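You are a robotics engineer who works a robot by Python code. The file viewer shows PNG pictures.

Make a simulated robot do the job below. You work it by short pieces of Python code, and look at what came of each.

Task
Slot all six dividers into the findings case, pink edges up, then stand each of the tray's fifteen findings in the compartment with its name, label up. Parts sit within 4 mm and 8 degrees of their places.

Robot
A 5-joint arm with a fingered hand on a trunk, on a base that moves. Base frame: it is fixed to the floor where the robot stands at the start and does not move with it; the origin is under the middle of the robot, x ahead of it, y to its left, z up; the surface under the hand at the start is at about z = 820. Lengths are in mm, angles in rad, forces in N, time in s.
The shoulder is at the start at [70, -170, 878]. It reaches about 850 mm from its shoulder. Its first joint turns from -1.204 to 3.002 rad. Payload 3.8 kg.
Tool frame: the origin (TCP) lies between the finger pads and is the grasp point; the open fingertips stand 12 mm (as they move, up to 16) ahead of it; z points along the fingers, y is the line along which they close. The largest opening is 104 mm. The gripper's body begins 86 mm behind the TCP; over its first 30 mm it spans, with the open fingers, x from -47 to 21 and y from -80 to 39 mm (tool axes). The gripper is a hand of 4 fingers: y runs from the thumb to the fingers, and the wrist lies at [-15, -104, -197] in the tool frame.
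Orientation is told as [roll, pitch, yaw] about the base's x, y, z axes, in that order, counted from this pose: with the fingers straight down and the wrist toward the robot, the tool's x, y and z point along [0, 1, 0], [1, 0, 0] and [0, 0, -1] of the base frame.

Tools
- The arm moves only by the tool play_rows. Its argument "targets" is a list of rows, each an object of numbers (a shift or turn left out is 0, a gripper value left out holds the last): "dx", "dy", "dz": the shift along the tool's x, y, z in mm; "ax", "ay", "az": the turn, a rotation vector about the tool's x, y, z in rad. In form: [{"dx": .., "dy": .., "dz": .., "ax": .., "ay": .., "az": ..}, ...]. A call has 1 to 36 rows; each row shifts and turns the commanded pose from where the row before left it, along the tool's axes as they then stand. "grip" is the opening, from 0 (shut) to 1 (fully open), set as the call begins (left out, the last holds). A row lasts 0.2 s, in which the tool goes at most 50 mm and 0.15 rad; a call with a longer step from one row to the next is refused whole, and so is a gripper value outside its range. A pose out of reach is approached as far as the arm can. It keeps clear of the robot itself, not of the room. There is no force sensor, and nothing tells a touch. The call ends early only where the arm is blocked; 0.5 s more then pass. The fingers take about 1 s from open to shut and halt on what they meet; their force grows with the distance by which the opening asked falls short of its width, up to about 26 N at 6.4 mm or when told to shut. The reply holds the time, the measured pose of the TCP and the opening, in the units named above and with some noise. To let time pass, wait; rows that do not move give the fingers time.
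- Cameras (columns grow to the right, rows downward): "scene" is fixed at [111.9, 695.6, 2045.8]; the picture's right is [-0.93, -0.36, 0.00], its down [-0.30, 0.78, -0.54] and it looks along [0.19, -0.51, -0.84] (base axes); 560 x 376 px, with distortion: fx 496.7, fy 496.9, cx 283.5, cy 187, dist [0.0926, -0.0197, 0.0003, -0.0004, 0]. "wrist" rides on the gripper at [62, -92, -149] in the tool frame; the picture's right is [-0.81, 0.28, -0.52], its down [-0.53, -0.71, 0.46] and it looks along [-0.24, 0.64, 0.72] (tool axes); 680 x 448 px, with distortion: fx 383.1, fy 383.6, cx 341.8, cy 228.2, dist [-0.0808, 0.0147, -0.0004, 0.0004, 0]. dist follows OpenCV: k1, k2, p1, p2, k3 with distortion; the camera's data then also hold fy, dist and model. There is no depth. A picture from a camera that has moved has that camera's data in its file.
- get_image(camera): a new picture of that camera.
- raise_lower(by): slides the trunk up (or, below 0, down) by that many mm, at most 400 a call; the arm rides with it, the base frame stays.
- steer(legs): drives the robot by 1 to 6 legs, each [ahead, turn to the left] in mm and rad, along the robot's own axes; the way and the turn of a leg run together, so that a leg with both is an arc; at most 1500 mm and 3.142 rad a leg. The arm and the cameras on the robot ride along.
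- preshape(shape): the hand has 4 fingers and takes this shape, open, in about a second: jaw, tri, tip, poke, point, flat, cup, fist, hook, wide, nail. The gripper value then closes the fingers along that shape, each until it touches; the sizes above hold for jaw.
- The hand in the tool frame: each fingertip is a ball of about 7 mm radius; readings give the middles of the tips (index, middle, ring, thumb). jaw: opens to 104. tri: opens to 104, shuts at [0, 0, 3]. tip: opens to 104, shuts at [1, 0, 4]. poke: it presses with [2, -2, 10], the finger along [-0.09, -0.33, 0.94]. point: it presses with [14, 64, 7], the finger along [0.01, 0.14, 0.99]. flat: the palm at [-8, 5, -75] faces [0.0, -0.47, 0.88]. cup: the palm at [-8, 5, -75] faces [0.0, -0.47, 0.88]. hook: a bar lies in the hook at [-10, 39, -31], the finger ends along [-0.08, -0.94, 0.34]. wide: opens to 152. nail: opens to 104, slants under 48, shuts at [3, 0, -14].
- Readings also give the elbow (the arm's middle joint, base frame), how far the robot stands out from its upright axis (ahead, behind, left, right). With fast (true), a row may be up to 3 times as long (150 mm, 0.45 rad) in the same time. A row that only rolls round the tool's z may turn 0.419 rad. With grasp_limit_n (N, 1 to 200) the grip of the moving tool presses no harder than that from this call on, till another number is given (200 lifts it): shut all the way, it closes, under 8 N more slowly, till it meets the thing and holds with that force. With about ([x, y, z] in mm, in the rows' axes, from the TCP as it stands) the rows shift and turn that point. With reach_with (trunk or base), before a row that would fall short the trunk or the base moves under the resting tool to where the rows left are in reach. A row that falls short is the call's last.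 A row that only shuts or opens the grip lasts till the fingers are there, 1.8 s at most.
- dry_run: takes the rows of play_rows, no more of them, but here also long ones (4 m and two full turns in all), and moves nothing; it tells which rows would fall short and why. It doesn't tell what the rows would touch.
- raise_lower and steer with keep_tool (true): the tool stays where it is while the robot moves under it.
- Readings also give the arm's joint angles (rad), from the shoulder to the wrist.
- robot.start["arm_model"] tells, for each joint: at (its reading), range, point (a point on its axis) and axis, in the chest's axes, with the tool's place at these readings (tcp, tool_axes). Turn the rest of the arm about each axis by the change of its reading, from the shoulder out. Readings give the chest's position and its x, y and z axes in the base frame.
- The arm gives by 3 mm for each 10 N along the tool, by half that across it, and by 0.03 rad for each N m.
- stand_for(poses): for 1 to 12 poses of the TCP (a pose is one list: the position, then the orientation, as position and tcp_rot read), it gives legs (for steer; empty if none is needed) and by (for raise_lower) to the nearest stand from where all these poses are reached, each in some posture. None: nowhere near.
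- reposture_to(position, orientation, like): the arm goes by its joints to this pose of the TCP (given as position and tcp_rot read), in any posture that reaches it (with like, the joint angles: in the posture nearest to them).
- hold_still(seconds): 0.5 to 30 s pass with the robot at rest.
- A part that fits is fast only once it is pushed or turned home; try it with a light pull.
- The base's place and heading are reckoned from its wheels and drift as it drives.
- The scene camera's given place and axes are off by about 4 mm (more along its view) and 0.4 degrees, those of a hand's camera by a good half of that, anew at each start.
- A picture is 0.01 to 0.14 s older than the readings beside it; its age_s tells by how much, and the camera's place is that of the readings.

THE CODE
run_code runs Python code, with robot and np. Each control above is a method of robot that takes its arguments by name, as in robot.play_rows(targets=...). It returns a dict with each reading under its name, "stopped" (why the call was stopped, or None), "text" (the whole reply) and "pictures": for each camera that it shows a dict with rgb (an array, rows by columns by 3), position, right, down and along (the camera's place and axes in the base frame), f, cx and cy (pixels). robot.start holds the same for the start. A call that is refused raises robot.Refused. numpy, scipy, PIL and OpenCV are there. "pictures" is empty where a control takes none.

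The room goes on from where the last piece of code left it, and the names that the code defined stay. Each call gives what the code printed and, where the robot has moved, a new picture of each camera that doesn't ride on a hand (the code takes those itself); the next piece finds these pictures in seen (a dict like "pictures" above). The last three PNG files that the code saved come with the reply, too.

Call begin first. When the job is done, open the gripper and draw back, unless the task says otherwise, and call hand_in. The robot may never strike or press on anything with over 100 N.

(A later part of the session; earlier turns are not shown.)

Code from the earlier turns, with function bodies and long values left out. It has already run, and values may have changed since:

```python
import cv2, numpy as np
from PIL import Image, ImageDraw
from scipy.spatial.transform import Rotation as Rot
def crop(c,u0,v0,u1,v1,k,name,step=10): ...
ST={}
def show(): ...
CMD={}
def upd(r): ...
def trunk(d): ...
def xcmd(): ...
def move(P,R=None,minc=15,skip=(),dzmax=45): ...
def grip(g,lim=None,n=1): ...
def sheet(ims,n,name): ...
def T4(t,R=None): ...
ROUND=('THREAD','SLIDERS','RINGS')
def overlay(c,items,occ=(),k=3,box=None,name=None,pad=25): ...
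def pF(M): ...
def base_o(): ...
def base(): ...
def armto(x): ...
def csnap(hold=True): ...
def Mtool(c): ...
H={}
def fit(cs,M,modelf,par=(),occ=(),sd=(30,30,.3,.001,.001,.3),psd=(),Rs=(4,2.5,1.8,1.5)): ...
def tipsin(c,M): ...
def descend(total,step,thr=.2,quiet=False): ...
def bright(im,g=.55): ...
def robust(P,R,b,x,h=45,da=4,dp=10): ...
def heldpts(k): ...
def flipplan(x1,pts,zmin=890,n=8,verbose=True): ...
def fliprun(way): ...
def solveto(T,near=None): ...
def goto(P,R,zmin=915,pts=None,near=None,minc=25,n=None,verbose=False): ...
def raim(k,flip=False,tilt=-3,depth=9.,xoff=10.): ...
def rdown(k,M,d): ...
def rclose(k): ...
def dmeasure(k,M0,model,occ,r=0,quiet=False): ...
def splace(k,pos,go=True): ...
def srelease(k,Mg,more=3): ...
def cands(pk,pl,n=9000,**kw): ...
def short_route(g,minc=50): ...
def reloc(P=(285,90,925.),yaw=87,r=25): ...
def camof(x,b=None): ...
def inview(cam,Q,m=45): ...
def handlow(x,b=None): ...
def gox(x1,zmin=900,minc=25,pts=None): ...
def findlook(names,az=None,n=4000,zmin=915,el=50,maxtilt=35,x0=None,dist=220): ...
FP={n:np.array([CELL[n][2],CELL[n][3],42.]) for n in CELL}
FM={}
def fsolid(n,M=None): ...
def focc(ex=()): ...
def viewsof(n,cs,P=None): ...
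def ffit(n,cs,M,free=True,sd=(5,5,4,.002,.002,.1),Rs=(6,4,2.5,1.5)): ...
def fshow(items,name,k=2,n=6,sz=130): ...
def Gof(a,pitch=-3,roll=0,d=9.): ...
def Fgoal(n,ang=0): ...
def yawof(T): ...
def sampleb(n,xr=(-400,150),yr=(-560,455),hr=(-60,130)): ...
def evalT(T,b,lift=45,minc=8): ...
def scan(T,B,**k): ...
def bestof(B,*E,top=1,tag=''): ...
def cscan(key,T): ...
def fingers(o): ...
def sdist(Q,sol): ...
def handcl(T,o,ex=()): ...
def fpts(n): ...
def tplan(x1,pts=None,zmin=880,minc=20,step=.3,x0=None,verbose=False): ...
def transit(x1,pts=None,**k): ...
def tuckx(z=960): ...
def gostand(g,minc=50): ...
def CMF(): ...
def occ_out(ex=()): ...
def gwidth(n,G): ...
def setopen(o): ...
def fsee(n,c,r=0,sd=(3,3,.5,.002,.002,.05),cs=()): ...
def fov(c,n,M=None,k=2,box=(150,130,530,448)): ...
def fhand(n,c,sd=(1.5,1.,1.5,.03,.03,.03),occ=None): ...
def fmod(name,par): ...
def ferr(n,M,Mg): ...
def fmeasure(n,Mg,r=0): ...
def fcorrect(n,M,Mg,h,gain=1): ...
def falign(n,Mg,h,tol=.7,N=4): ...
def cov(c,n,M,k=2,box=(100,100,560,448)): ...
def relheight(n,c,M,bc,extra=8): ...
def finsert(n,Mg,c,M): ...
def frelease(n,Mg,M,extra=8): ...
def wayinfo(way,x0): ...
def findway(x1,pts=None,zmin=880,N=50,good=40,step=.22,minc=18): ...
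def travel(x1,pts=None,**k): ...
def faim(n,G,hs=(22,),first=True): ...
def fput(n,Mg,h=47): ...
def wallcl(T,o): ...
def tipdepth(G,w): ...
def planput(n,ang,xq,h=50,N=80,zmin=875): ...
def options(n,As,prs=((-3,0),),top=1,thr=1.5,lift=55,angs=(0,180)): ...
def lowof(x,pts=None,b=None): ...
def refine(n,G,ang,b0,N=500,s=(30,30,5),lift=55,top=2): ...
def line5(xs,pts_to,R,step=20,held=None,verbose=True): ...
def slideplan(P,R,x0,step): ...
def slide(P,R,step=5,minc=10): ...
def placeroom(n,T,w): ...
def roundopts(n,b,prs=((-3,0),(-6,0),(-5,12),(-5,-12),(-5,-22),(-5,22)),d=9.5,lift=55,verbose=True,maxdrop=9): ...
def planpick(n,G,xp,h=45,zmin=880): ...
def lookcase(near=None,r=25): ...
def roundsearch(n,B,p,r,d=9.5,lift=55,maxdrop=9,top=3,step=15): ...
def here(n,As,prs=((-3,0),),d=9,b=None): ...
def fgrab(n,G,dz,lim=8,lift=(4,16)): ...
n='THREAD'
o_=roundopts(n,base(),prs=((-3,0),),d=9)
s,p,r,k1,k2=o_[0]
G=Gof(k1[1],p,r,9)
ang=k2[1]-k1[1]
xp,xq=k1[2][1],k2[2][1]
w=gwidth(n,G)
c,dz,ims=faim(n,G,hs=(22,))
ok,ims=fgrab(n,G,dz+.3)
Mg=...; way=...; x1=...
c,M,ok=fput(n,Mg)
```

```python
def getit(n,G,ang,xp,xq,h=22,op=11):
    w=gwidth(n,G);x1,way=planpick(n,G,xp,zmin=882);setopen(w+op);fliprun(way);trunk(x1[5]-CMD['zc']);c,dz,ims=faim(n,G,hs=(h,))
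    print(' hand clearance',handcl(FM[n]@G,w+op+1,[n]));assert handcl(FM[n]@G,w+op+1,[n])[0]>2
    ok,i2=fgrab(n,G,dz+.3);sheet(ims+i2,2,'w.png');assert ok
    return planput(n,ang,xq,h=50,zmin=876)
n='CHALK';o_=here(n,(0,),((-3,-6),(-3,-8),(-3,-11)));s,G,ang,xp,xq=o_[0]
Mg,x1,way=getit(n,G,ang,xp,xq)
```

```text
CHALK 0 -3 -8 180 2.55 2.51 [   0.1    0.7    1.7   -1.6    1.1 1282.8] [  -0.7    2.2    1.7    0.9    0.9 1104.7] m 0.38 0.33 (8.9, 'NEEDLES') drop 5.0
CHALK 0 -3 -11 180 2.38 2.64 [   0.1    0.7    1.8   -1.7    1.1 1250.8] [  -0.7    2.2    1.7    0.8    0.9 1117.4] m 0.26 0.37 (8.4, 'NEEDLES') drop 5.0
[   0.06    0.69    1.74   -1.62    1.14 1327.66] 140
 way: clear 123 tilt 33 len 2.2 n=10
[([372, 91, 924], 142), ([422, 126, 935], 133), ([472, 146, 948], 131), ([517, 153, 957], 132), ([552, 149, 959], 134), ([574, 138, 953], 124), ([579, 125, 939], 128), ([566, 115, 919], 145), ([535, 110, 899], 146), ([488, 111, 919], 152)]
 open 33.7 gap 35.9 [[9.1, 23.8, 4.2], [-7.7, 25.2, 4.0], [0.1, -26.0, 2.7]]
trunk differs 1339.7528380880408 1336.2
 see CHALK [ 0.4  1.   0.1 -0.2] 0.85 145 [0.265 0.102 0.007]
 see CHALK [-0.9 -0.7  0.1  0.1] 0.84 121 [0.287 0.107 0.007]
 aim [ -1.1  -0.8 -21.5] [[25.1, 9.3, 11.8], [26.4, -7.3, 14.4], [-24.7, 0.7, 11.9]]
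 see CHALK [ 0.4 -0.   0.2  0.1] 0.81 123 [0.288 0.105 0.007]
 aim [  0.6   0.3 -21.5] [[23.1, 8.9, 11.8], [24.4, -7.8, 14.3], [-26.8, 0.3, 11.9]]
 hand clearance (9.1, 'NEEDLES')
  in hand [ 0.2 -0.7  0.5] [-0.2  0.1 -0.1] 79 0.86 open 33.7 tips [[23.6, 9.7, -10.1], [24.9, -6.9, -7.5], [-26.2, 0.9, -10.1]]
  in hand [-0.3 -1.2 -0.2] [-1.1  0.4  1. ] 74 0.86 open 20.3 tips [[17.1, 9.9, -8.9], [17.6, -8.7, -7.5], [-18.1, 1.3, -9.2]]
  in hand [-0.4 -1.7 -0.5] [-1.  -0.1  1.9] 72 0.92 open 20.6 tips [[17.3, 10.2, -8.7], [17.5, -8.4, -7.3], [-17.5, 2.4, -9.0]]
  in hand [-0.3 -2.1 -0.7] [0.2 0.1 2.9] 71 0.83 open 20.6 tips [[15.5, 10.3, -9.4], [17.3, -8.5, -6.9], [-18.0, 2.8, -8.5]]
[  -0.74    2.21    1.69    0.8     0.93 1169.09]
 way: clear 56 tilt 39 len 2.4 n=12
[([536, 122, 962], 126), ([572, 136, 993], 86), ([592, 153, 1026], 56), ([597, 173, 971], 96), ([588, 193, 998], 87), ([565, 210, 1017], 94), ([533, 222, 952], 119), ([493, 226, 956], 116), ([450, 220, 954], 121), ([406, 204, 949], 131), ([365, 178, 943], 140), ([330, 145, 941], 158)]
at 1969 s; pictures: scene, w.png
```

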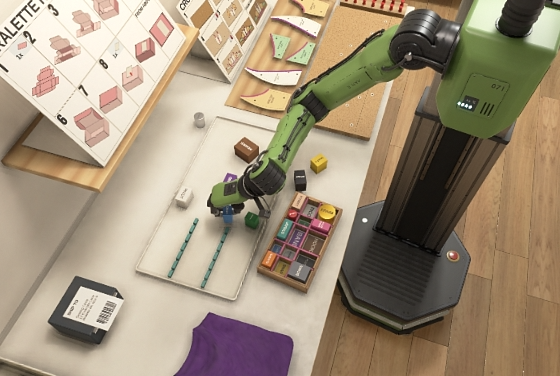

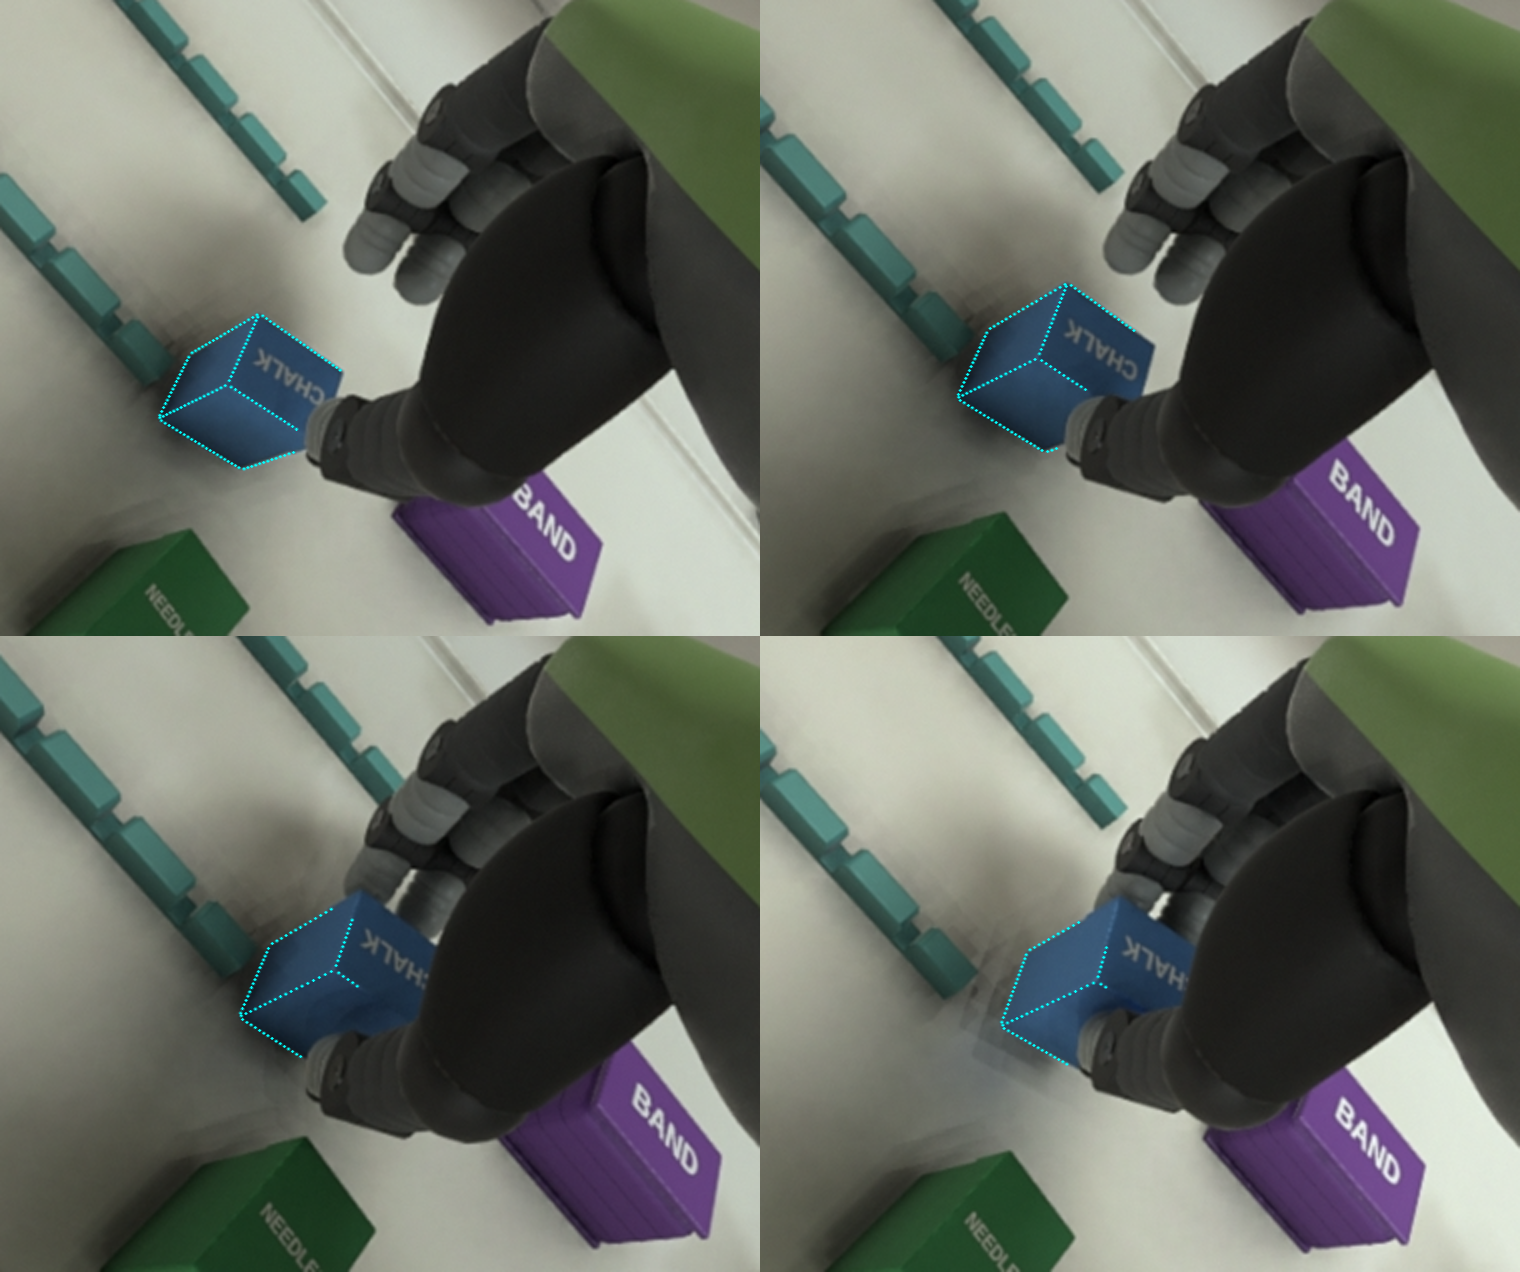

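```python
fliprun(way);trunk(x1[5]-CMD['zc']);c,M,ok=fput(n,Mg)
if ok:
    B=sampleb(2500,xr=(-260,20),yr=(-480,-150),hr=(70,120))
    GH=Gof(0,-3,0,9.5);GP=Gof(180,-3,0,9.5)
    EH=[scan(FM['HOOKS']@GH,B,lift=55),scan(Fgoal('HOOKS',180)@GH,B,lift=55)];EP=[scan(FM['PLUSH']@GP,B,lift=55),scan(Fgoal('PLUSH',0)@GP,B,lift=55)]
    oh=bestof(B,*EH,tag='HOOKS');op_=bestof(B,*EP,tag='PLUSH');ob=bestof(B,*EH,*EP,tag='both',top=3)
    print(handcl(FM['HOOKS']@GH,60,['HOOKS']),handcl(FM['PLUSH']@GP,60,['PLUSH']),placeroom('HOOKS',Fgoal('HOOKS',180)@GH,47),placeroom('PLUSH',Fgoal('PLUSH',0)@GP,47))
```

```text
in hand [-0.1 -1.7 -0.7] [-1.   1.1  2.8] 74 0.86 open 19.1 tips [[17.0, 8.6, -8.9], [16.9, -7.0, -6.6], [-17.6, 1.4, -8.7]]
rel [ 0.16 -0.27  0.44 -0.1 ] score 0.78 1551 0.72 0.44
  => bottom [-1.1 -0.  49.6] rot [-1.   0.9 -0.2] hand [-0.15 -0.12 -0.12]
  in hand [-0.1 -1.6 -0.5] [-1.1  1.3  2.9] 74 0.86 open 19.1 tips [[17.0, 8.5, -9.0], [16.8, -7.1, -6.8], [-17.6, 1.4, -9.0]]
rel [-0.85  0.03 -0.12  0.01] score 0.00 1540 0.72 0.45
  => bottom [-0.6 -0.1 47.4] rot [-1.1  1.  -0.1] hand [-0.12  0.1  -0.01]
 release height 4.9
  in hand [ 0.2 -1.9 -0.8] [-1.   1.1  3.1] 74 0.89 open 19.1 tips [[16.8, 8.6, -8.7], [16.6, -6.9, -6.5], [-17.9, 1.7, -8.6]]
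rel [0.6  0.4  0.4  0.08] score 0.00 1440 0.72 0.47
  => bottom [-0.  -0.2 30.8] rot [-1.   0.8  0.1] hand [-0.18  0.11 -0.  ]
  in hand [-0.1 -2.1 -1.1] [-0.6  0.   2.5] 64 0.84 open 19.1 tips [[16.8, 9.0, -8.8], [16.8, -6.6, -6.4], [-17.7, 1.7, -7.9]]
rel [-0.27  0.11  0.26  0.  ] score 0.00 1400 0.71 0.49
  => bottom [ 0.1  0.3 22.2] rot [-0.7 -0.1 -0.6] hand [-0.08 -0.02 -0.18]
  in hand [ 0.  -2.4 -0.7] [ 0.4 -0.7  2.2] 32 0.78 open 20.9 tips [[15.5, 10.2, -8.8], [16.6, -6.3, -6.9], [-19.0, 2.8, -8.5]]
rel [ 0.52 -0.45  0.46  0.01] score 0.00 1325 0.74 0.47
  => bottom [ 1.1  0.2 15.1] rot [ 0.4 -0.8 -0.8] hand [-0.08 -0.07 -0.07]
  in hand [-0.1 -2.5 -0.8] [ 1.7 -1.9  1.4] 23 0.74 open 21.6 tips [[15.3, 10.3, -9.3], [16.0, -5.7, -6.7], [-19.3, 2.9, -6.9]]
rel [-0.32 -0.36  0.17  0.01] score 0.00 1267 0.71 0.45
  => bottom [2.  0.3 5. ] rot [ 1.7 -2.1 -1.7] hand [-0.2  -0.06 -0.06]
 released 31.5 [ 20.4  21.2 -23. ]
rel [-0.06  1.15  0.59 -0.03] score 0.00 1458 0.71 0.44
 sits [1.8 1.4 0.1] [-0.1 -0.1 -0.5] 0.75 67
CHALK done
HOOKS 2.98 n=442 [-101. -289.   89.] [  -0.78    1.03    1.02    0.32    1.25 1421.46] m0.38 c114 [0.9 5.9 3.6] | [  -0.95    2.16    1.68    0.77    0.86 1199.49] m0.21 c129 [1.4 4.9 3.9]
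PLUSH 2.98 n=405 [ -37. -348.  104.] [  -0.99    0.95    1.54    0.21    0.77 1427.57] m0.16 c121 [0.5 4.4 3.6] | [  -0.92    2.04    1.53    0.81    1.   1195.41] m0.23 c129 [1.3 5.2 4.1]
both 2.72 n=158 [-133. -312.   93.] [  -0.77    1.05    0.85    0.44    1.33 1404.95] m0.39 c114 [1.1 5.7 3.7] | [  -1.01    2.07    1.49    0.89    0.81 1218.42] m0.14 c129 [1.2 5.  4. ] | [  -1.02    1.2     1.43    0.42    0.86 1384.3 ] m0.13 c121 [0.5 3.1 3.5] | [  -0.88    2.16    1.38    1.07    0.96 1137.67] m0.27 c129 [2.  8.4 5.2]
both 2.71 n=158 [-125. -342.   97.] [  -0.74    1.01    0.79    0.44    1.34 1415.19] m0.41 c114 [1.1 6.  3.7] | [  -1.01    2.02    1.43    0.92    0.84 1217.61] m0.14 c129 [1.2 5.1 4.1] | [  -1.      1.16    1.39    0.42    0.88 1391.18] m0.15 c121 [0.5 3.3 3.5] | [  -0.89    2.12    1.3     1.11    0.98 1136.71] m0.26 c129 [2.  8.6 5.3]
both 2.70 n=158 [-104. -269.   88.] [  -0.77    1.01    0.98    0.37    1.23 1424.66] m0.38 c114 [0.9 5.9 3.6] | [  -0.99    2.14    1.7     0.74    0.81 1218.02] m0.16 c129 [1.2 4.3 3.8] | [  -1.06    1.21    1.58    0.33    0.79 1383.13] m0.09 c121 [0.4 2.6 3.5] | [  -0.83    2.24    1.61    0.92    0.97 1136.37] m0.32 c129 [2.2 7.7 4.9]
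(22.8, 'table') (4.6, 'case') 6.0 6.0
at 2000 s; pictures: scene, o.png
```

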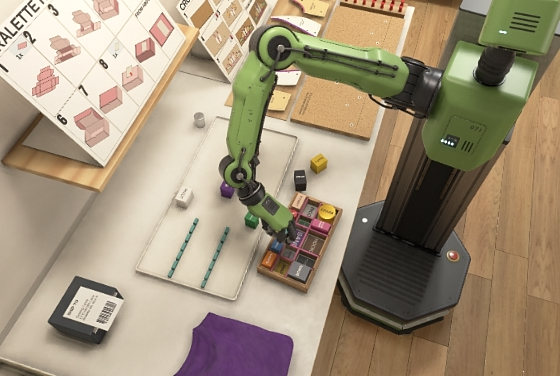

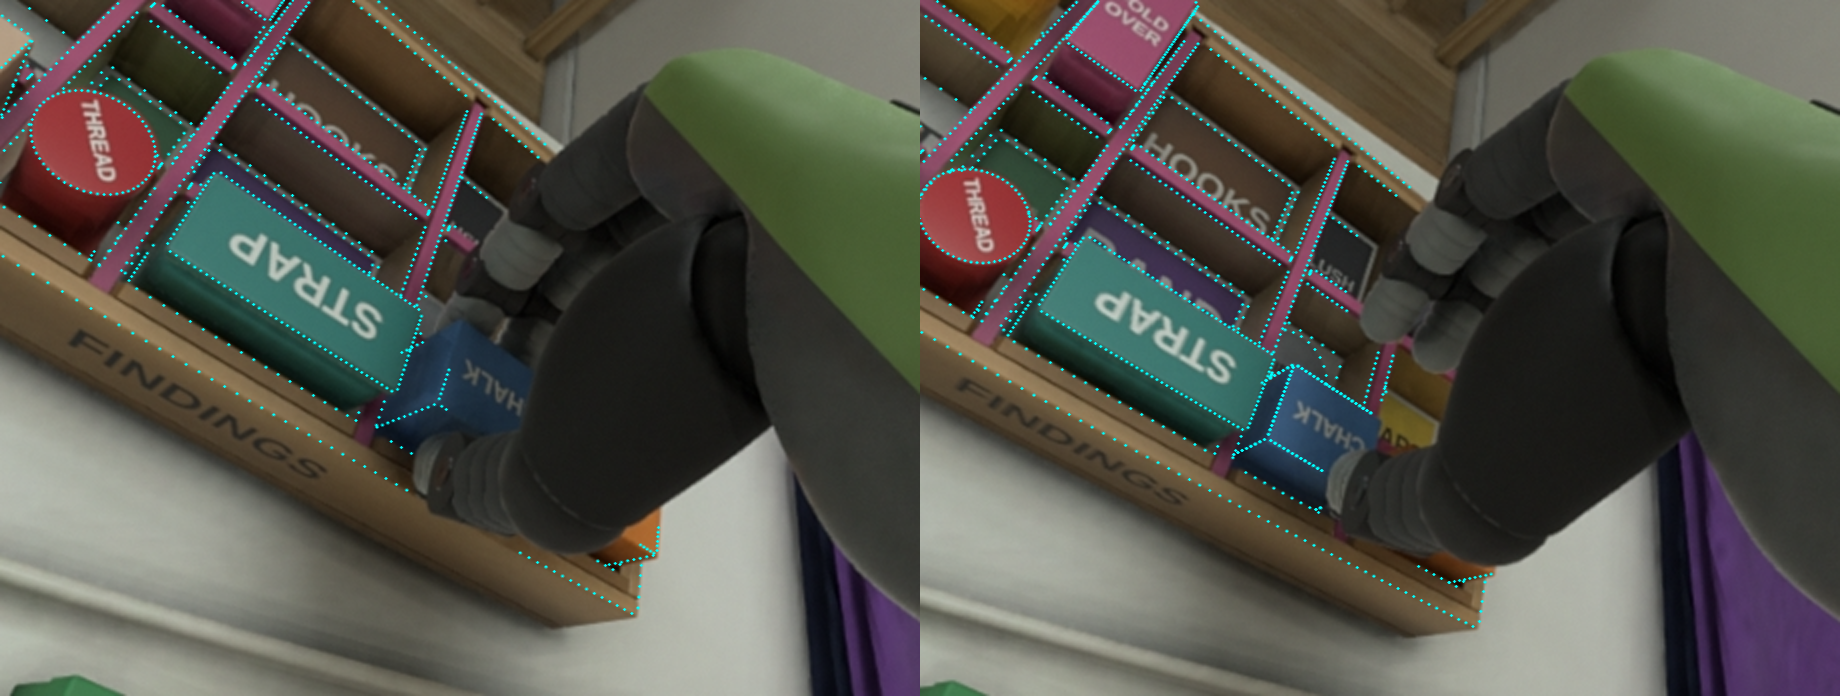

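```python
gostand((-128,-325,95));n='HOOKS';c=lookcase(near=ob[0][2][0][1]);o_=here(n,(0,),((-3,0),),d=9.5);here('PLUSH',(180,),d=9.5);s,G,ang,xp,xq=o_[0]
Mg,x1,way=getit(n,G,ang,xp,xq)
```

```text
[[0.0, -0.55], [-158.15, 0.0], [0.0, 0.71], [86.54, 0.0], [0.0, 0.0]] [132.  79.]
tcp [173.5    21.089 960.5  ] rpy [  0.3   0.  134.1] open 31.5 base [-127.2 -325.9   95.2] q [  -0.995    1.634    2.053   -0.126    1.129 1396.6  ] t 2018.3
 way: clear 202 tilt 3 len 0.5 n=3
Traceback (most recent call last):
  File "code194", line 11, in lookcase
    travel(best[1],zmin=890);c=rel([csnap()],MCASE,CMF(),occ_out(),r=r,ra=3,mininl=.55)[0];show();return c
    ~~~~~~^^^^^^^^^^^^^^^^^^
  File "code172", line 20, in travel
    way=findway(x1,pts,**k);fliprun(way);trunk(x1[5]-CMD['zc'])
                            ~~~~~~~^^^^^
  File "code133", line 19, in fliprun
    for x in way: trunk(x[5]-CMD['zc']);armto(x)
                                        ~~~~~^^^
  File "code26", line 13, in armto
    r=upd(robot.reposture_to(position=P.tolist(),orientation=R2rpy(R).tolist(),like=q7(x)))
          ~~~~~~~~~~~~~~~~~~^^^^^^^^^^^^^^^^^^^^^^^^^^^^^^^^^^^^^^^^^^^^^^^^^^^^^^^^^^^^^^
Refused: it found no way there; nothing moved
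at 2018 s; pictures: scene
```

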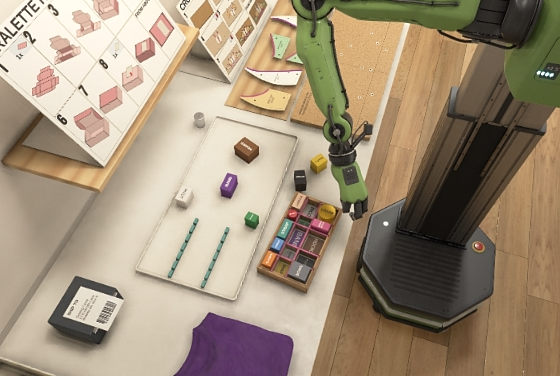

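```python
_armto=armto
def armto(x,depth=0):
    try: _armto(x)
    except robot.Refused as e:
        print('refused',e,np.round(x,2),np.round(xcmd(),2))
        if depth>=2: raise
        armto((xcmd()+np.r_[x[:5],CMD['zc']])/2,depth+1);armto(x,depth+1)
show();print(xcmd(),base_o(),ST['chest position'])
c=lookcase(near=ob[0][2][0][1]);o_=here(n,(0,),((-3,0),),d=9.5);here('PLUSH',(180,),d=9.5)
```

```text
tcp [173.5    21.089 960.5  ] rpy [  0.3   0.  134.1] open 31.5 base [-127.2 -325.9   95.2] q [  -0.995    1.634    2.053   -0.126    1.129 1396.6  ] t 2018.3
[  -0.994    1.635    2.057   -0.133    1.129 1395.532] (np.float64(-99.1), np.float64(-312.9), np.float64(1.7309801445488537)) [-99.1, -312.9, 1396.6]
 way: clear 202 tilt 3 len 0.5 n=3
refused it found no way there; nothing moved [  -0.95    1.67    1.88    0.02    1.22 1395.53] [  -0.99    1.64    2.06   -0.13    1.13 1395.53]
rel [-2.45  2.04  0.65  0.19] score 0.87 1648 0.75 0.29
tcp [324.859 128.258 921.4  ] rpy [ -0.2  -2.9 124. ] open 31.5 base [-126.7 -329.    95. ] q [  -0.874    1.74     1.513    0.333    1.401 1310.3  ] t 2024.3
HOOKS 0 -3 0 180 3.04 2.77 [  -0.8    1.     0.8    0.4    1.3 1410.4] [  -1.     2.1    1.5    0.9    0.8 1213.6] m 0.40 0.15 (22.8, 'table') drop 6.0
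PLUSH 180 -3 0 0 2.96 2.68 [  -1.     1.2    1.4    0.4    0.9 1386.2] [  -0.9    2.2    1.3    1.1    1.  1129.7] m 0.14 0.28 (5.3, 'case') drop 6.0
at 2024 s; pictures: scene
```

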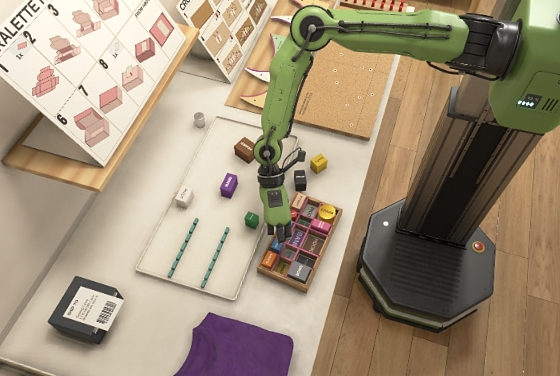

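```python
s,G,ang,xp,xq=o_[0];Mg,x1,way=getit(n,G,ang,xp,xq)
```

```text
[  -0.75    1.03    0.84    0.42    1.34 1455.48] 117
 way: clear 104 tilt 6 len 0.7 n=4
[([402, 101, 895], 157), ([469, 48, 920], 125), ([515, -29, 920], 112), ([533, -122, 919], 114)]
 open 56.6 gap 57.9 [[8.8, 36.2, 4.6], [-7.6, 35.9, 4.5], [-0.5, -36.5, 2.0]]
 see HOOKS [ 1.  -0.1  0.3 -0.1] 0.87 202 [0.117 0.143 0.003]
 see HOOKS [-0.4  0.5  0.2  0. ] 0.88 181 [0.121 0.155 0.003]
 aim [ -0.    0.8 -22.6] [[35.5, 8.2, 14.1], [35.2, -8.2, 14.2], [-37.2, 0.3, 11.0]]
 hand clearance (23.3, 'table')
  in hand [0.7 0.8 0.4] [-0.3  0.1  0.2] 145 0.9 open 56.3 tips [[35.5, 7.9, -9.0], [35.2, -8.5, -9.0], [-37.2, -0.0, -11.9]]
  in hand [-0.5  0.6 -0.1] [-0.4 -0.1  0.4] 145 0.9 open 42.6 tips [[29.4, 8.0, -8.3], [29.5, -9.5, -8.9], [-29.0, 0.1, -10.4]]
  in hand [-1.   0.7  0.2] [ 0.5 -0.8  0.4] 146 0.86 open 42.6 tips [[29.7, 7.8, -9.1], [29.8, -9.7, -9.4], [-28.7, -0.2, -10.4]]
  in hand [-1.1  0.8  0.5] [ 0.5 -0.9  0.4] 146 0.84 open 42.6 tips [[29.8, 7.7, -9.5], [29.9, -9.8, -9.8], [-28.5, -0.3, -10.6]]
[  -1.      2.06    1.49    0.87    0.84 1266.96]
 way: clear 91 tilt 8 len 1.0 n=5
[([520, -32, 1001], 91), ([474, 41, 1054], 104), ([404, 90, 977], 128), ([323, 109, 1001], 184), ([242, 100, 1016], 246)]
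at 2049 s; pictures: scene, w.png
```

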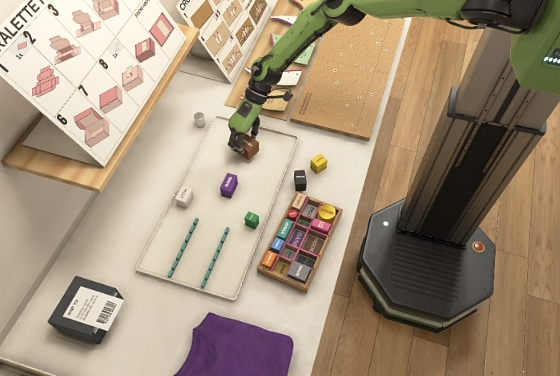

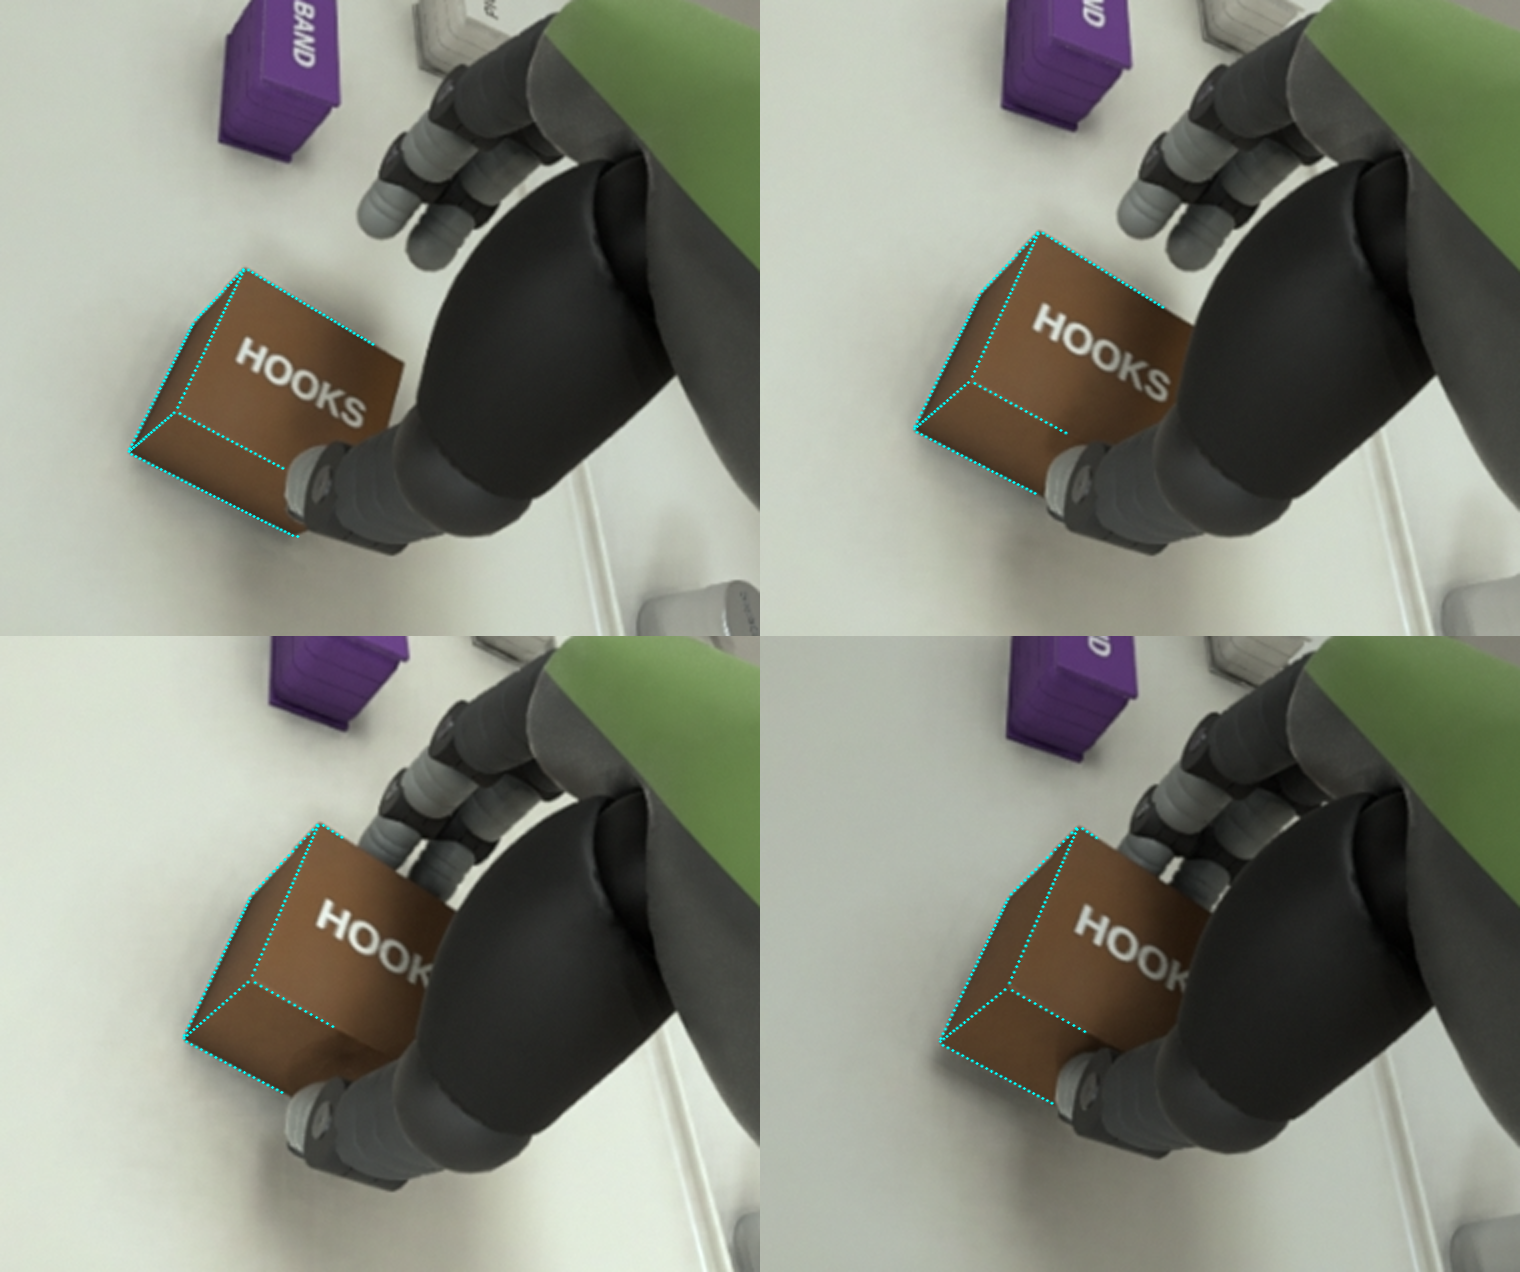

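```python
fliprun(way);trunk(x1[5]-CMD['zc']);c,M,ok=fput(n,Mg)
if ok:
    n='PLUSH';s,G,ang,xp,xq=here(n,(180,),d=9.)[0];Mg,x1,way=getit(n,G,ang,xp,xq,op=10)
```

```text
in hand [-1.2  0.7  1. ] [ 0.7 -0.4  0.3] 144 0.88 open 42.8 tips [[30.0, 7.8, -9.7], [30.1, -9.7, -10.0], [-28.4, -0.3, -11.3]]
rel [0.46 0.04 0.52 0.13] score 0.84 1271 0.62 0.39
  => bottom [-0.3  0.6 50.3] rot [0.4 0.4 0. ] hand [-0.16  0.14  0.12]
 release height 7.3
  in hand [-1.3  0.7  1.2] [ 0.6 -0.4  0.4] 144 0.94 open 42.8 tips [[30.1, 7.8, -9.9], [30.2, -9.7, -10.2], [-28.3, -0.3, -11.5]]
rel [-0.33 -0.3   0.18 -0.07] score 0.00 1256 0.63 0.38
  => bottom [-0.5  0.8 31.5] rot [0.3 0.5 0. ] hand [-0.18 -0.15  0.18]
  in hand [-1.7  1.   1.3] [ 2.2 -0.2  0.5] 145 0.79 open 42.8 tips [[30.5, 7.2, -10.1], [30.6, -10.3, -9.9], [-27.8, -0.8, -11.7]]
rel [ 0.31  0.46  0.64 -0.02] score 0.00 1270 0.59 0.44
  => bottom [-1.5  2.  23.3] rot [1.9 0.6 0.2] hand [-0.18 -0.15  0.18]
  in hand [-1.5  0.8  1.3] [ 0.9 -0.1  0.3] 83 0.84 open 42.8 tips [[30.3, 7.7, -9.9], [30.4, -9.8, -10.1], [-28.0, -0.4, -11.8]]
rel [ 0.17  0.57  0.18 -0.04] score 0.00 1260 0.61 0.39
  => bottom [-1.6  1.3 15.6] rot [ 0.6  0.9 -0.1] hand [ 0.05 -0.22 -0.06]
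  in hand [-1.4  0.8  1.1] [ 0.9 -0.3  0.4] 75 0.84 open 42.8 tips [[30.2, 7.7, -9.8], [30.3, -9.8, -10.0], [-28.2, -0.4, -11.6]]
rel [-0.95 -0.72  0.47  0.04] score 0.00 1272 0.61 0.39
  => bottom [-0.6  0.9  7.4] rot [0.7 0.6 0. ] hand [-0.17  0.02  0.18]
 released 53.5 [ 34.6  34.  -34.6]
rel [ 0.25 -0.29  0.42  0.01] score 0.00 1231 0.63 0.39
 sits [1.9 0.1 0.5] [ 0.2 -1.2  0.5] 0.88 111
HOOKS done
PLUSH 180 -3 0 0 2.96 2.68 [  -1.     1.2    1.4    0.4    0.9 1386.9] [  -0.9    2.2    1.4    1.1    1.  1130.7] m 0.14 0.28 (5.3, 'case') drop 6.0
[  -1.01    1.19    1.43    0.4     0.87 1431.88] 167
 way: clear 177 tilt 5 len 0.9 n=4
[([283, 73, 920], 185), ([316, 33, 920], 184), ([339, -19, 920], 184), ([346, -83, 919], 186)]
 open 57.6 gap 58.1 [[9.5, 36.1, 3.3], [-9.3, 35.9, 4.0], [-0.3, -36.7, 3.3]]
 see PLUSH [ 1.3  2.1 -0.5  0.4] 0.96 124 [0.079 0.217 0.005]
 see PLUSH [-0.3  0.5 -0.1 -0. ] 0.97 116 [0.07  0.212 0.004]
 aim [  0.2   0.9 -22.7] [[-35.4, -10.0, 15.7], [-35.2, 8.8, 15.1], [37.3, -0.5, 11.9]]
 hand clearance (2.7, 'case')
  in hand [-0.8  0.4 -0.2] [-0.5  0.   0.2] 82 0.99 open 57.2 tips [[-35.3, -9.7, -6.8], [-33.4, 8.8, -7.6], [37.5, -0.1, -10.5]]
  in hand [-0.3  0.4 -0.6] [ 0.2 -0.7 -0.7] 77 1.0 open 42.6 tips [[-28.3, -8.5, -7.0], [-28.4, 8.5, -7.2], [30.7, -0.1, -9.9]]
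  in hand [-0.2  0.6 -0.6] [ 0.3 -0.8 -0.3] 76 1.0 open 42.6 tips [[-28.4, -8.5, -7.0], [-28.4, 8.5, -7.2], [30.6, -0.5, -9.9]]
  in hand [ 1.3  1.2 -1.4] [-2.4 -1.8 -0.9] 79 0.71 open 42.6 tips [[-29.9, -9.1, -6.1], [-30.1, 7.9, -5.5], [28.9, -0.4, -9.7]]
[  -0.85    2.12    1.37    1.08    0.94 1180.34]
 way: clear 172 tilt 9 len 0.9 n=5
[([343, -13, 988], 182), ([329, 45, 1040], 174), ([306, 91, 993], 181), ([277, 127, 1048], 202), ([245, 151, 992], 233)]
at 2095 s; pictures: scene, o.png, w.png
```

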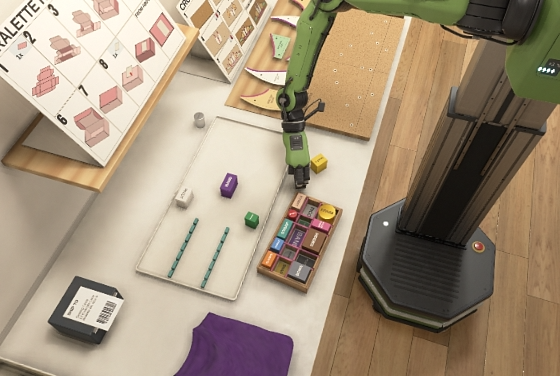

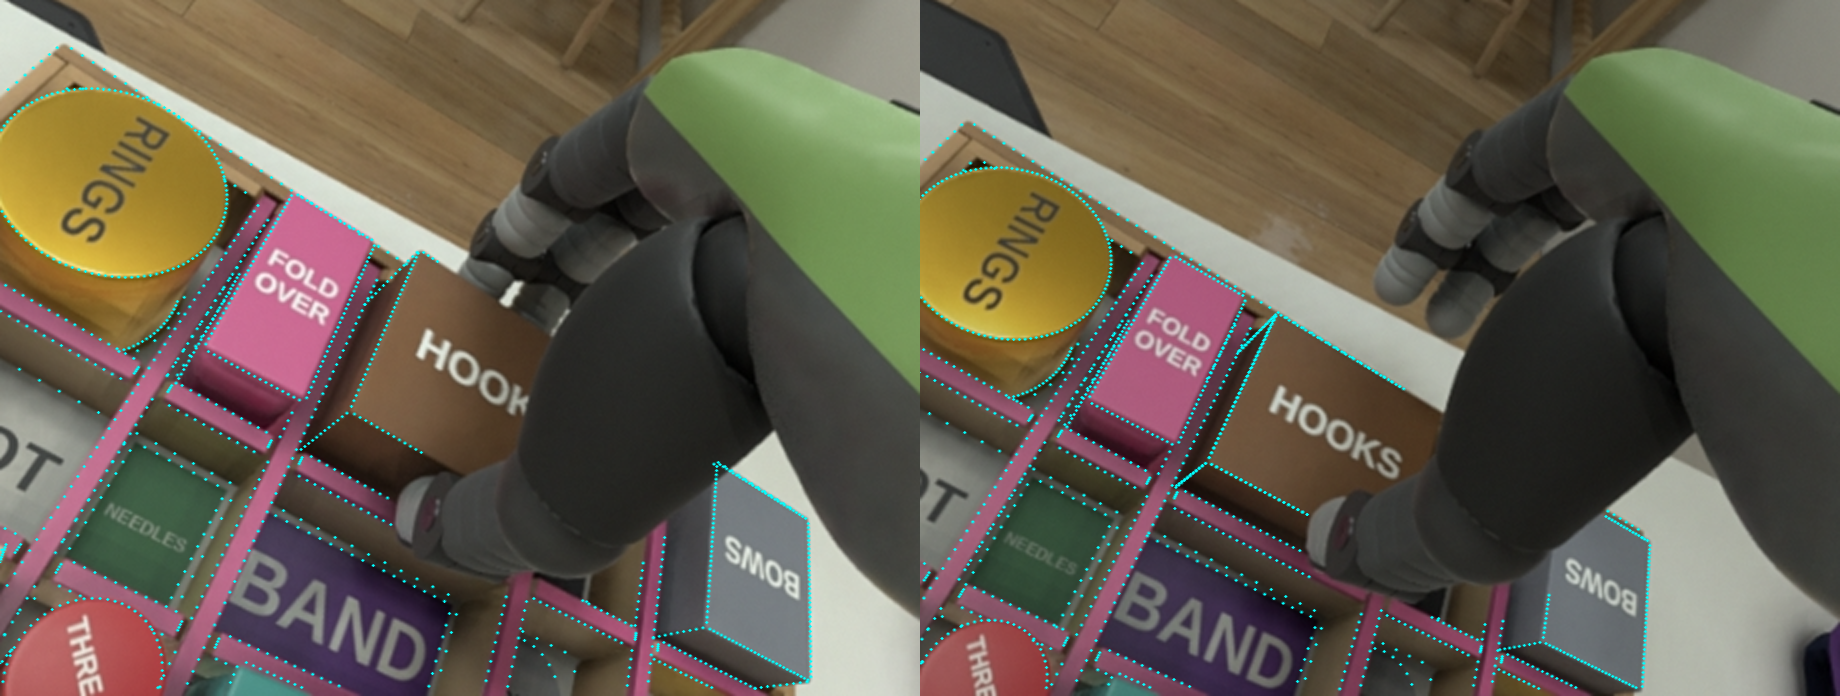

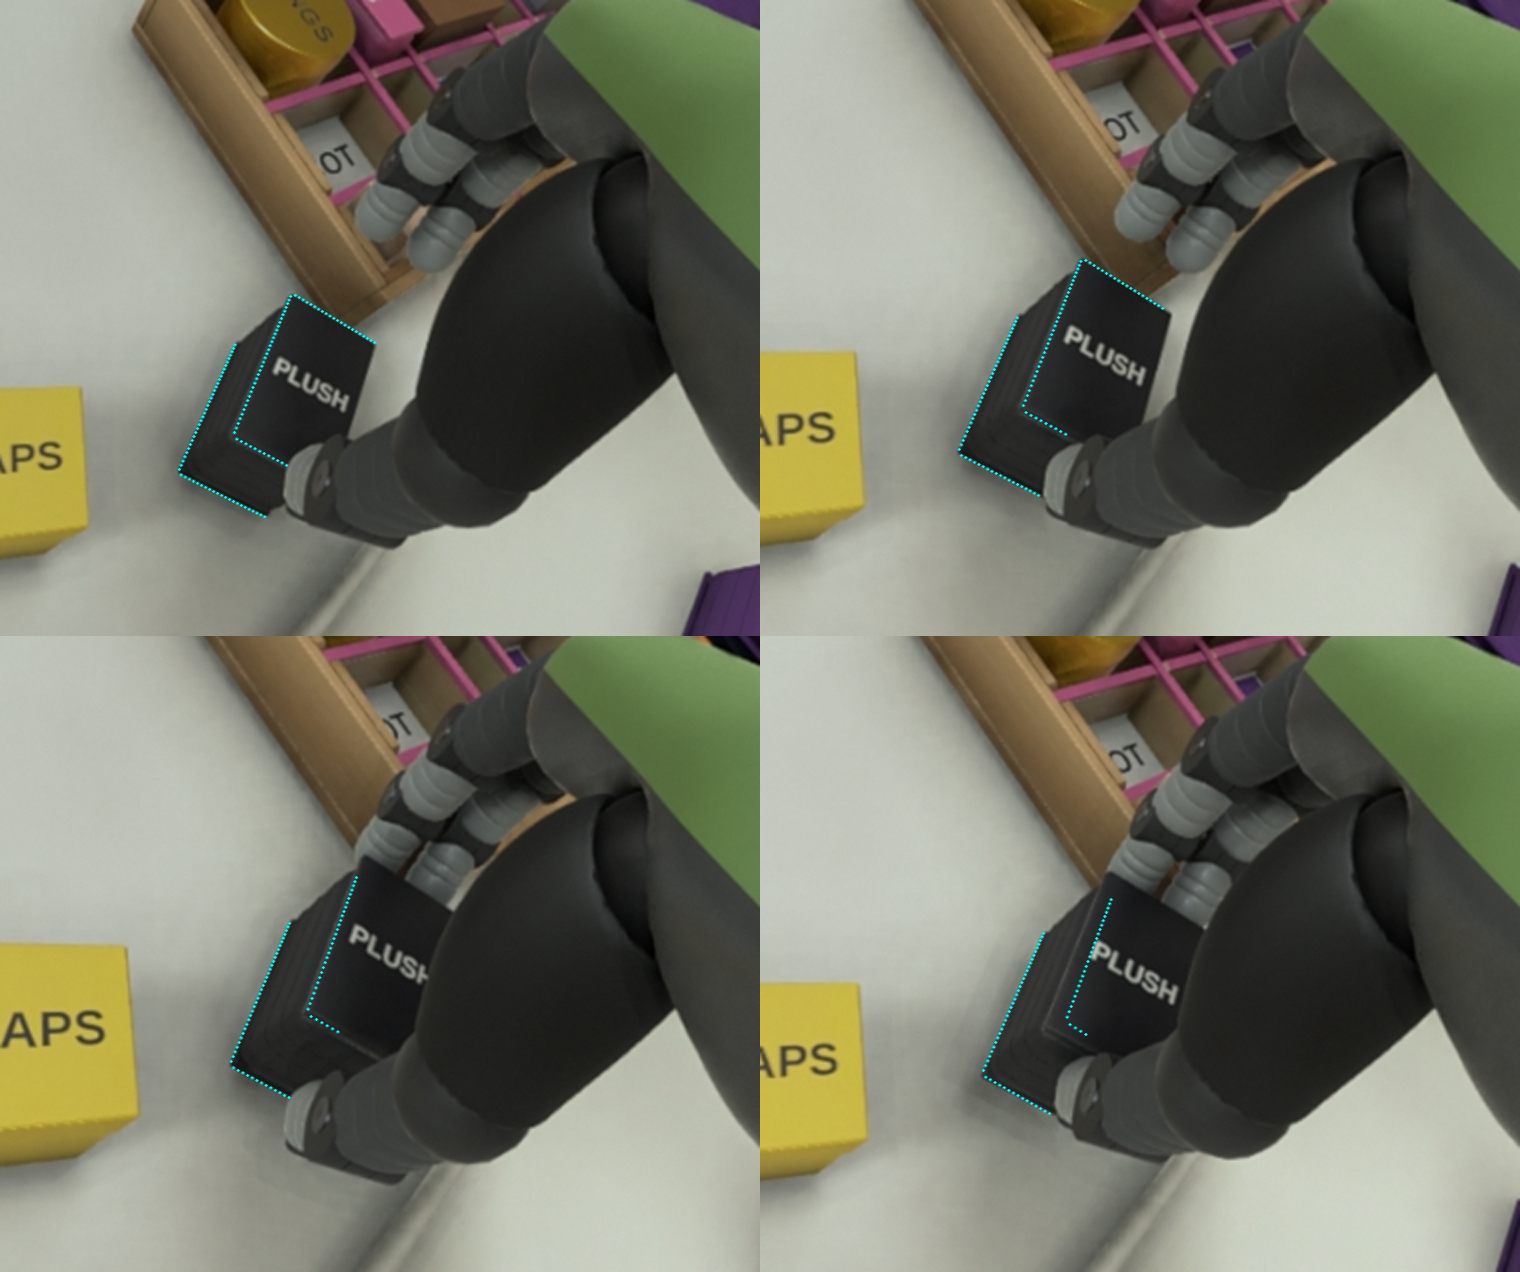

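```python
trunk(-12);c=csnap();cP=c
best=None
for dz_ in (0,-3,-6,-9,-12):
    M0=T4([0,0,dz_])@Mtool(c)@np.linalg.inv(G);M,_,inf=fit([c],M0,fmod(n,FP[n]),occ=focc([n]),sd=(1.5,1.5,2,.06,.06,.03),Rs=(5,3,2,1.5));print(dz_,pF(M).round(1),np.degrees(Rot.from_matrix(H['from'][:3,:3].T@M[:3,:3]).as_rotvec()).round(1),inf['inl'],inf['n'])
    if best is None or inf['inl']>best[0]: best=(inf['inl'],M)
M=best[1];print(pF(H['from']),ST['opening'],ST['fingertips'],tipsin(c,M));im=overlay(c,[(M,fmod(n,FP[n]))],k=4,box=(220,200,440,400));Image.fromarray(np.hstack([bright(im),bright(crop(c,220,200,440,400,4,None))])).save('o.png')
```

```text
0 [346.7 -82.9 864.9 -63.5] [ 2.2 -0.2 -0.8] 0.99 84
-3 [346.8 -81.8 863.1 -63.5] [ 2.  -0.4 -0.9] 0.99 84
-6 [347.3 -81.2 860.7 -63.2] [ 1.8  0.7 -0.6] 0.99 84
-9 [346.4 -80.2 858.4 -63.3] [ 3.3  0.3 -0.7] 0.98 86
-12 [347.2 -79.9 855.6 -62.8] [ 3.1  2.6 -0.2] 0.98 89
[346.83 -79.89 859.9  -62.65] 42.6 [[7.7, 28.6, 4.0], [-9.3, 28.5, 4.1], [-24.9, -3.8, -65.6], [0.0, -30.5, 3.0]] [[-30.3  -6.8  -5.5]
 [-30.4  10.1  -6.1]
 [  5.5  28.3  61.2]
 [ 28.6   1.4  -8. ]]
at 2096 s; pictures: scene, o.png
```

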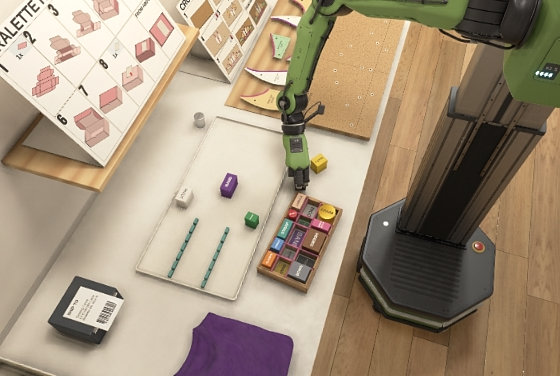

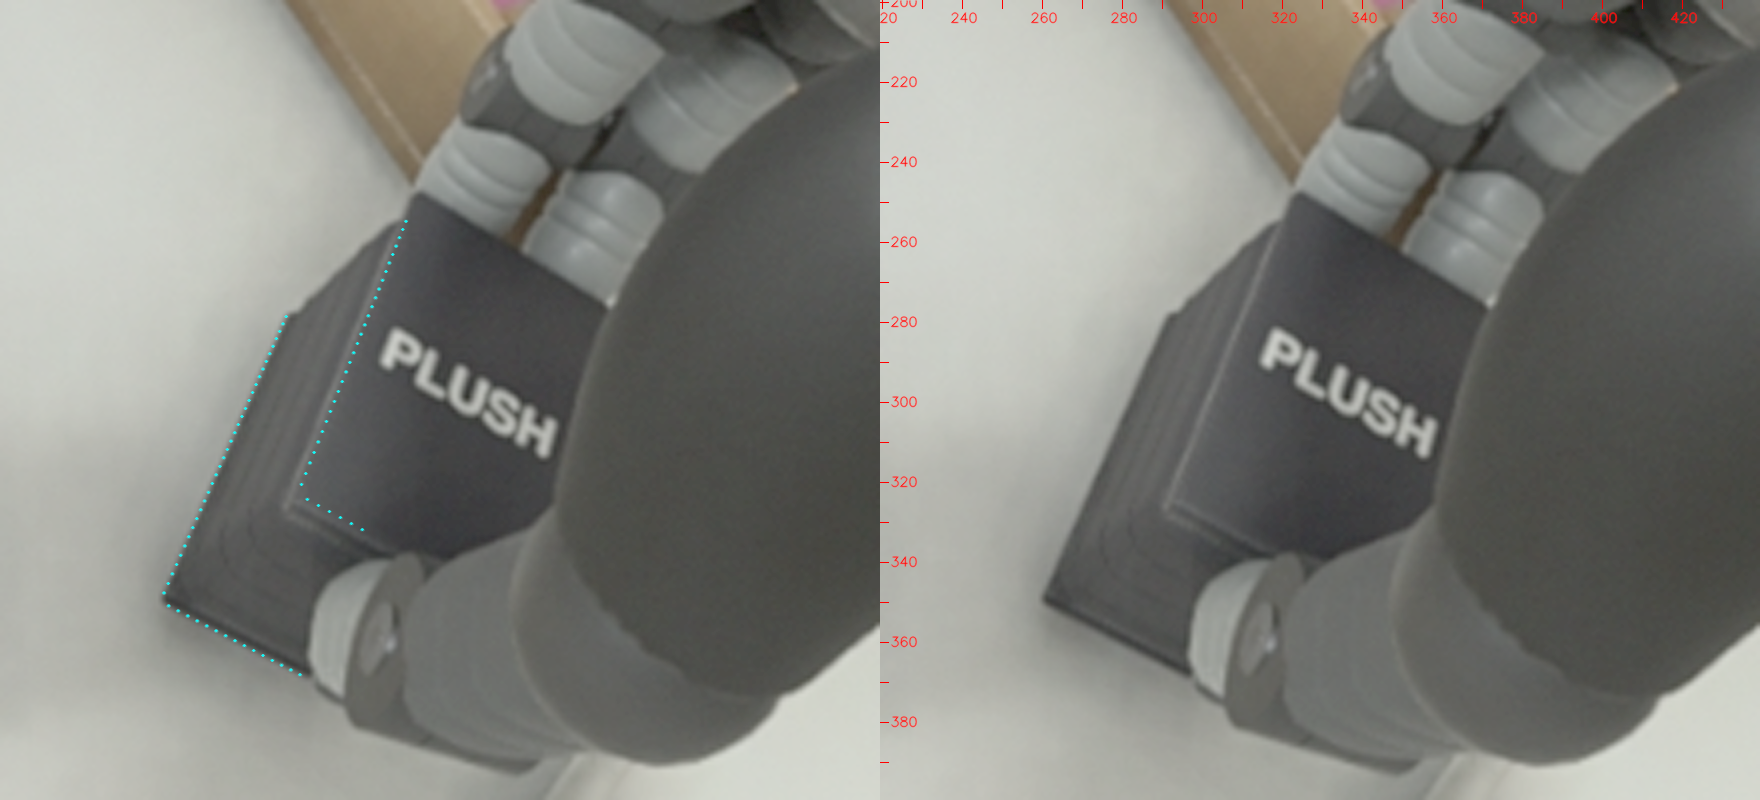

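```python
trunk(-4);c0=csnap();w=gwidth(n,G);grip((w+8)/104,n=5);c1=csnap();trunk(22);FM[n]=H['from'];c=csnap();M,inf=fsee(n,c,r=5);FM[n]=M
sheet([bright(crop(cc,220,200,440,400,3,None),.7) for cc in (c0,c1)]+[bright(overlay(c,[(M,fmod(n,FP[n]))],k=3,box=(220,200,440,400)),.7)],3,'o.png');print(tipsin(c0,M),tipsin(c,M),ST['opening'])
```

```text
see PLUSH [ 1.2 -0.1 -0.1  0.4] 0.97 116 [0.069 0.206 0.004]
[[-29.6  -8.1  -3.2]
 [-29.3   8.9  -3.2]
 [  6.6  23.8  64.8]
 [ 29.    0.3  -4.1]] [[-34.5 -10.4  18.7]
 [-33.5   8.   18.3]
 [ 10.2  22.9  75.6]
 [ 36.   -2.1  16. ]] 54.9
at 2101 s; pictures: scene, o.png
```

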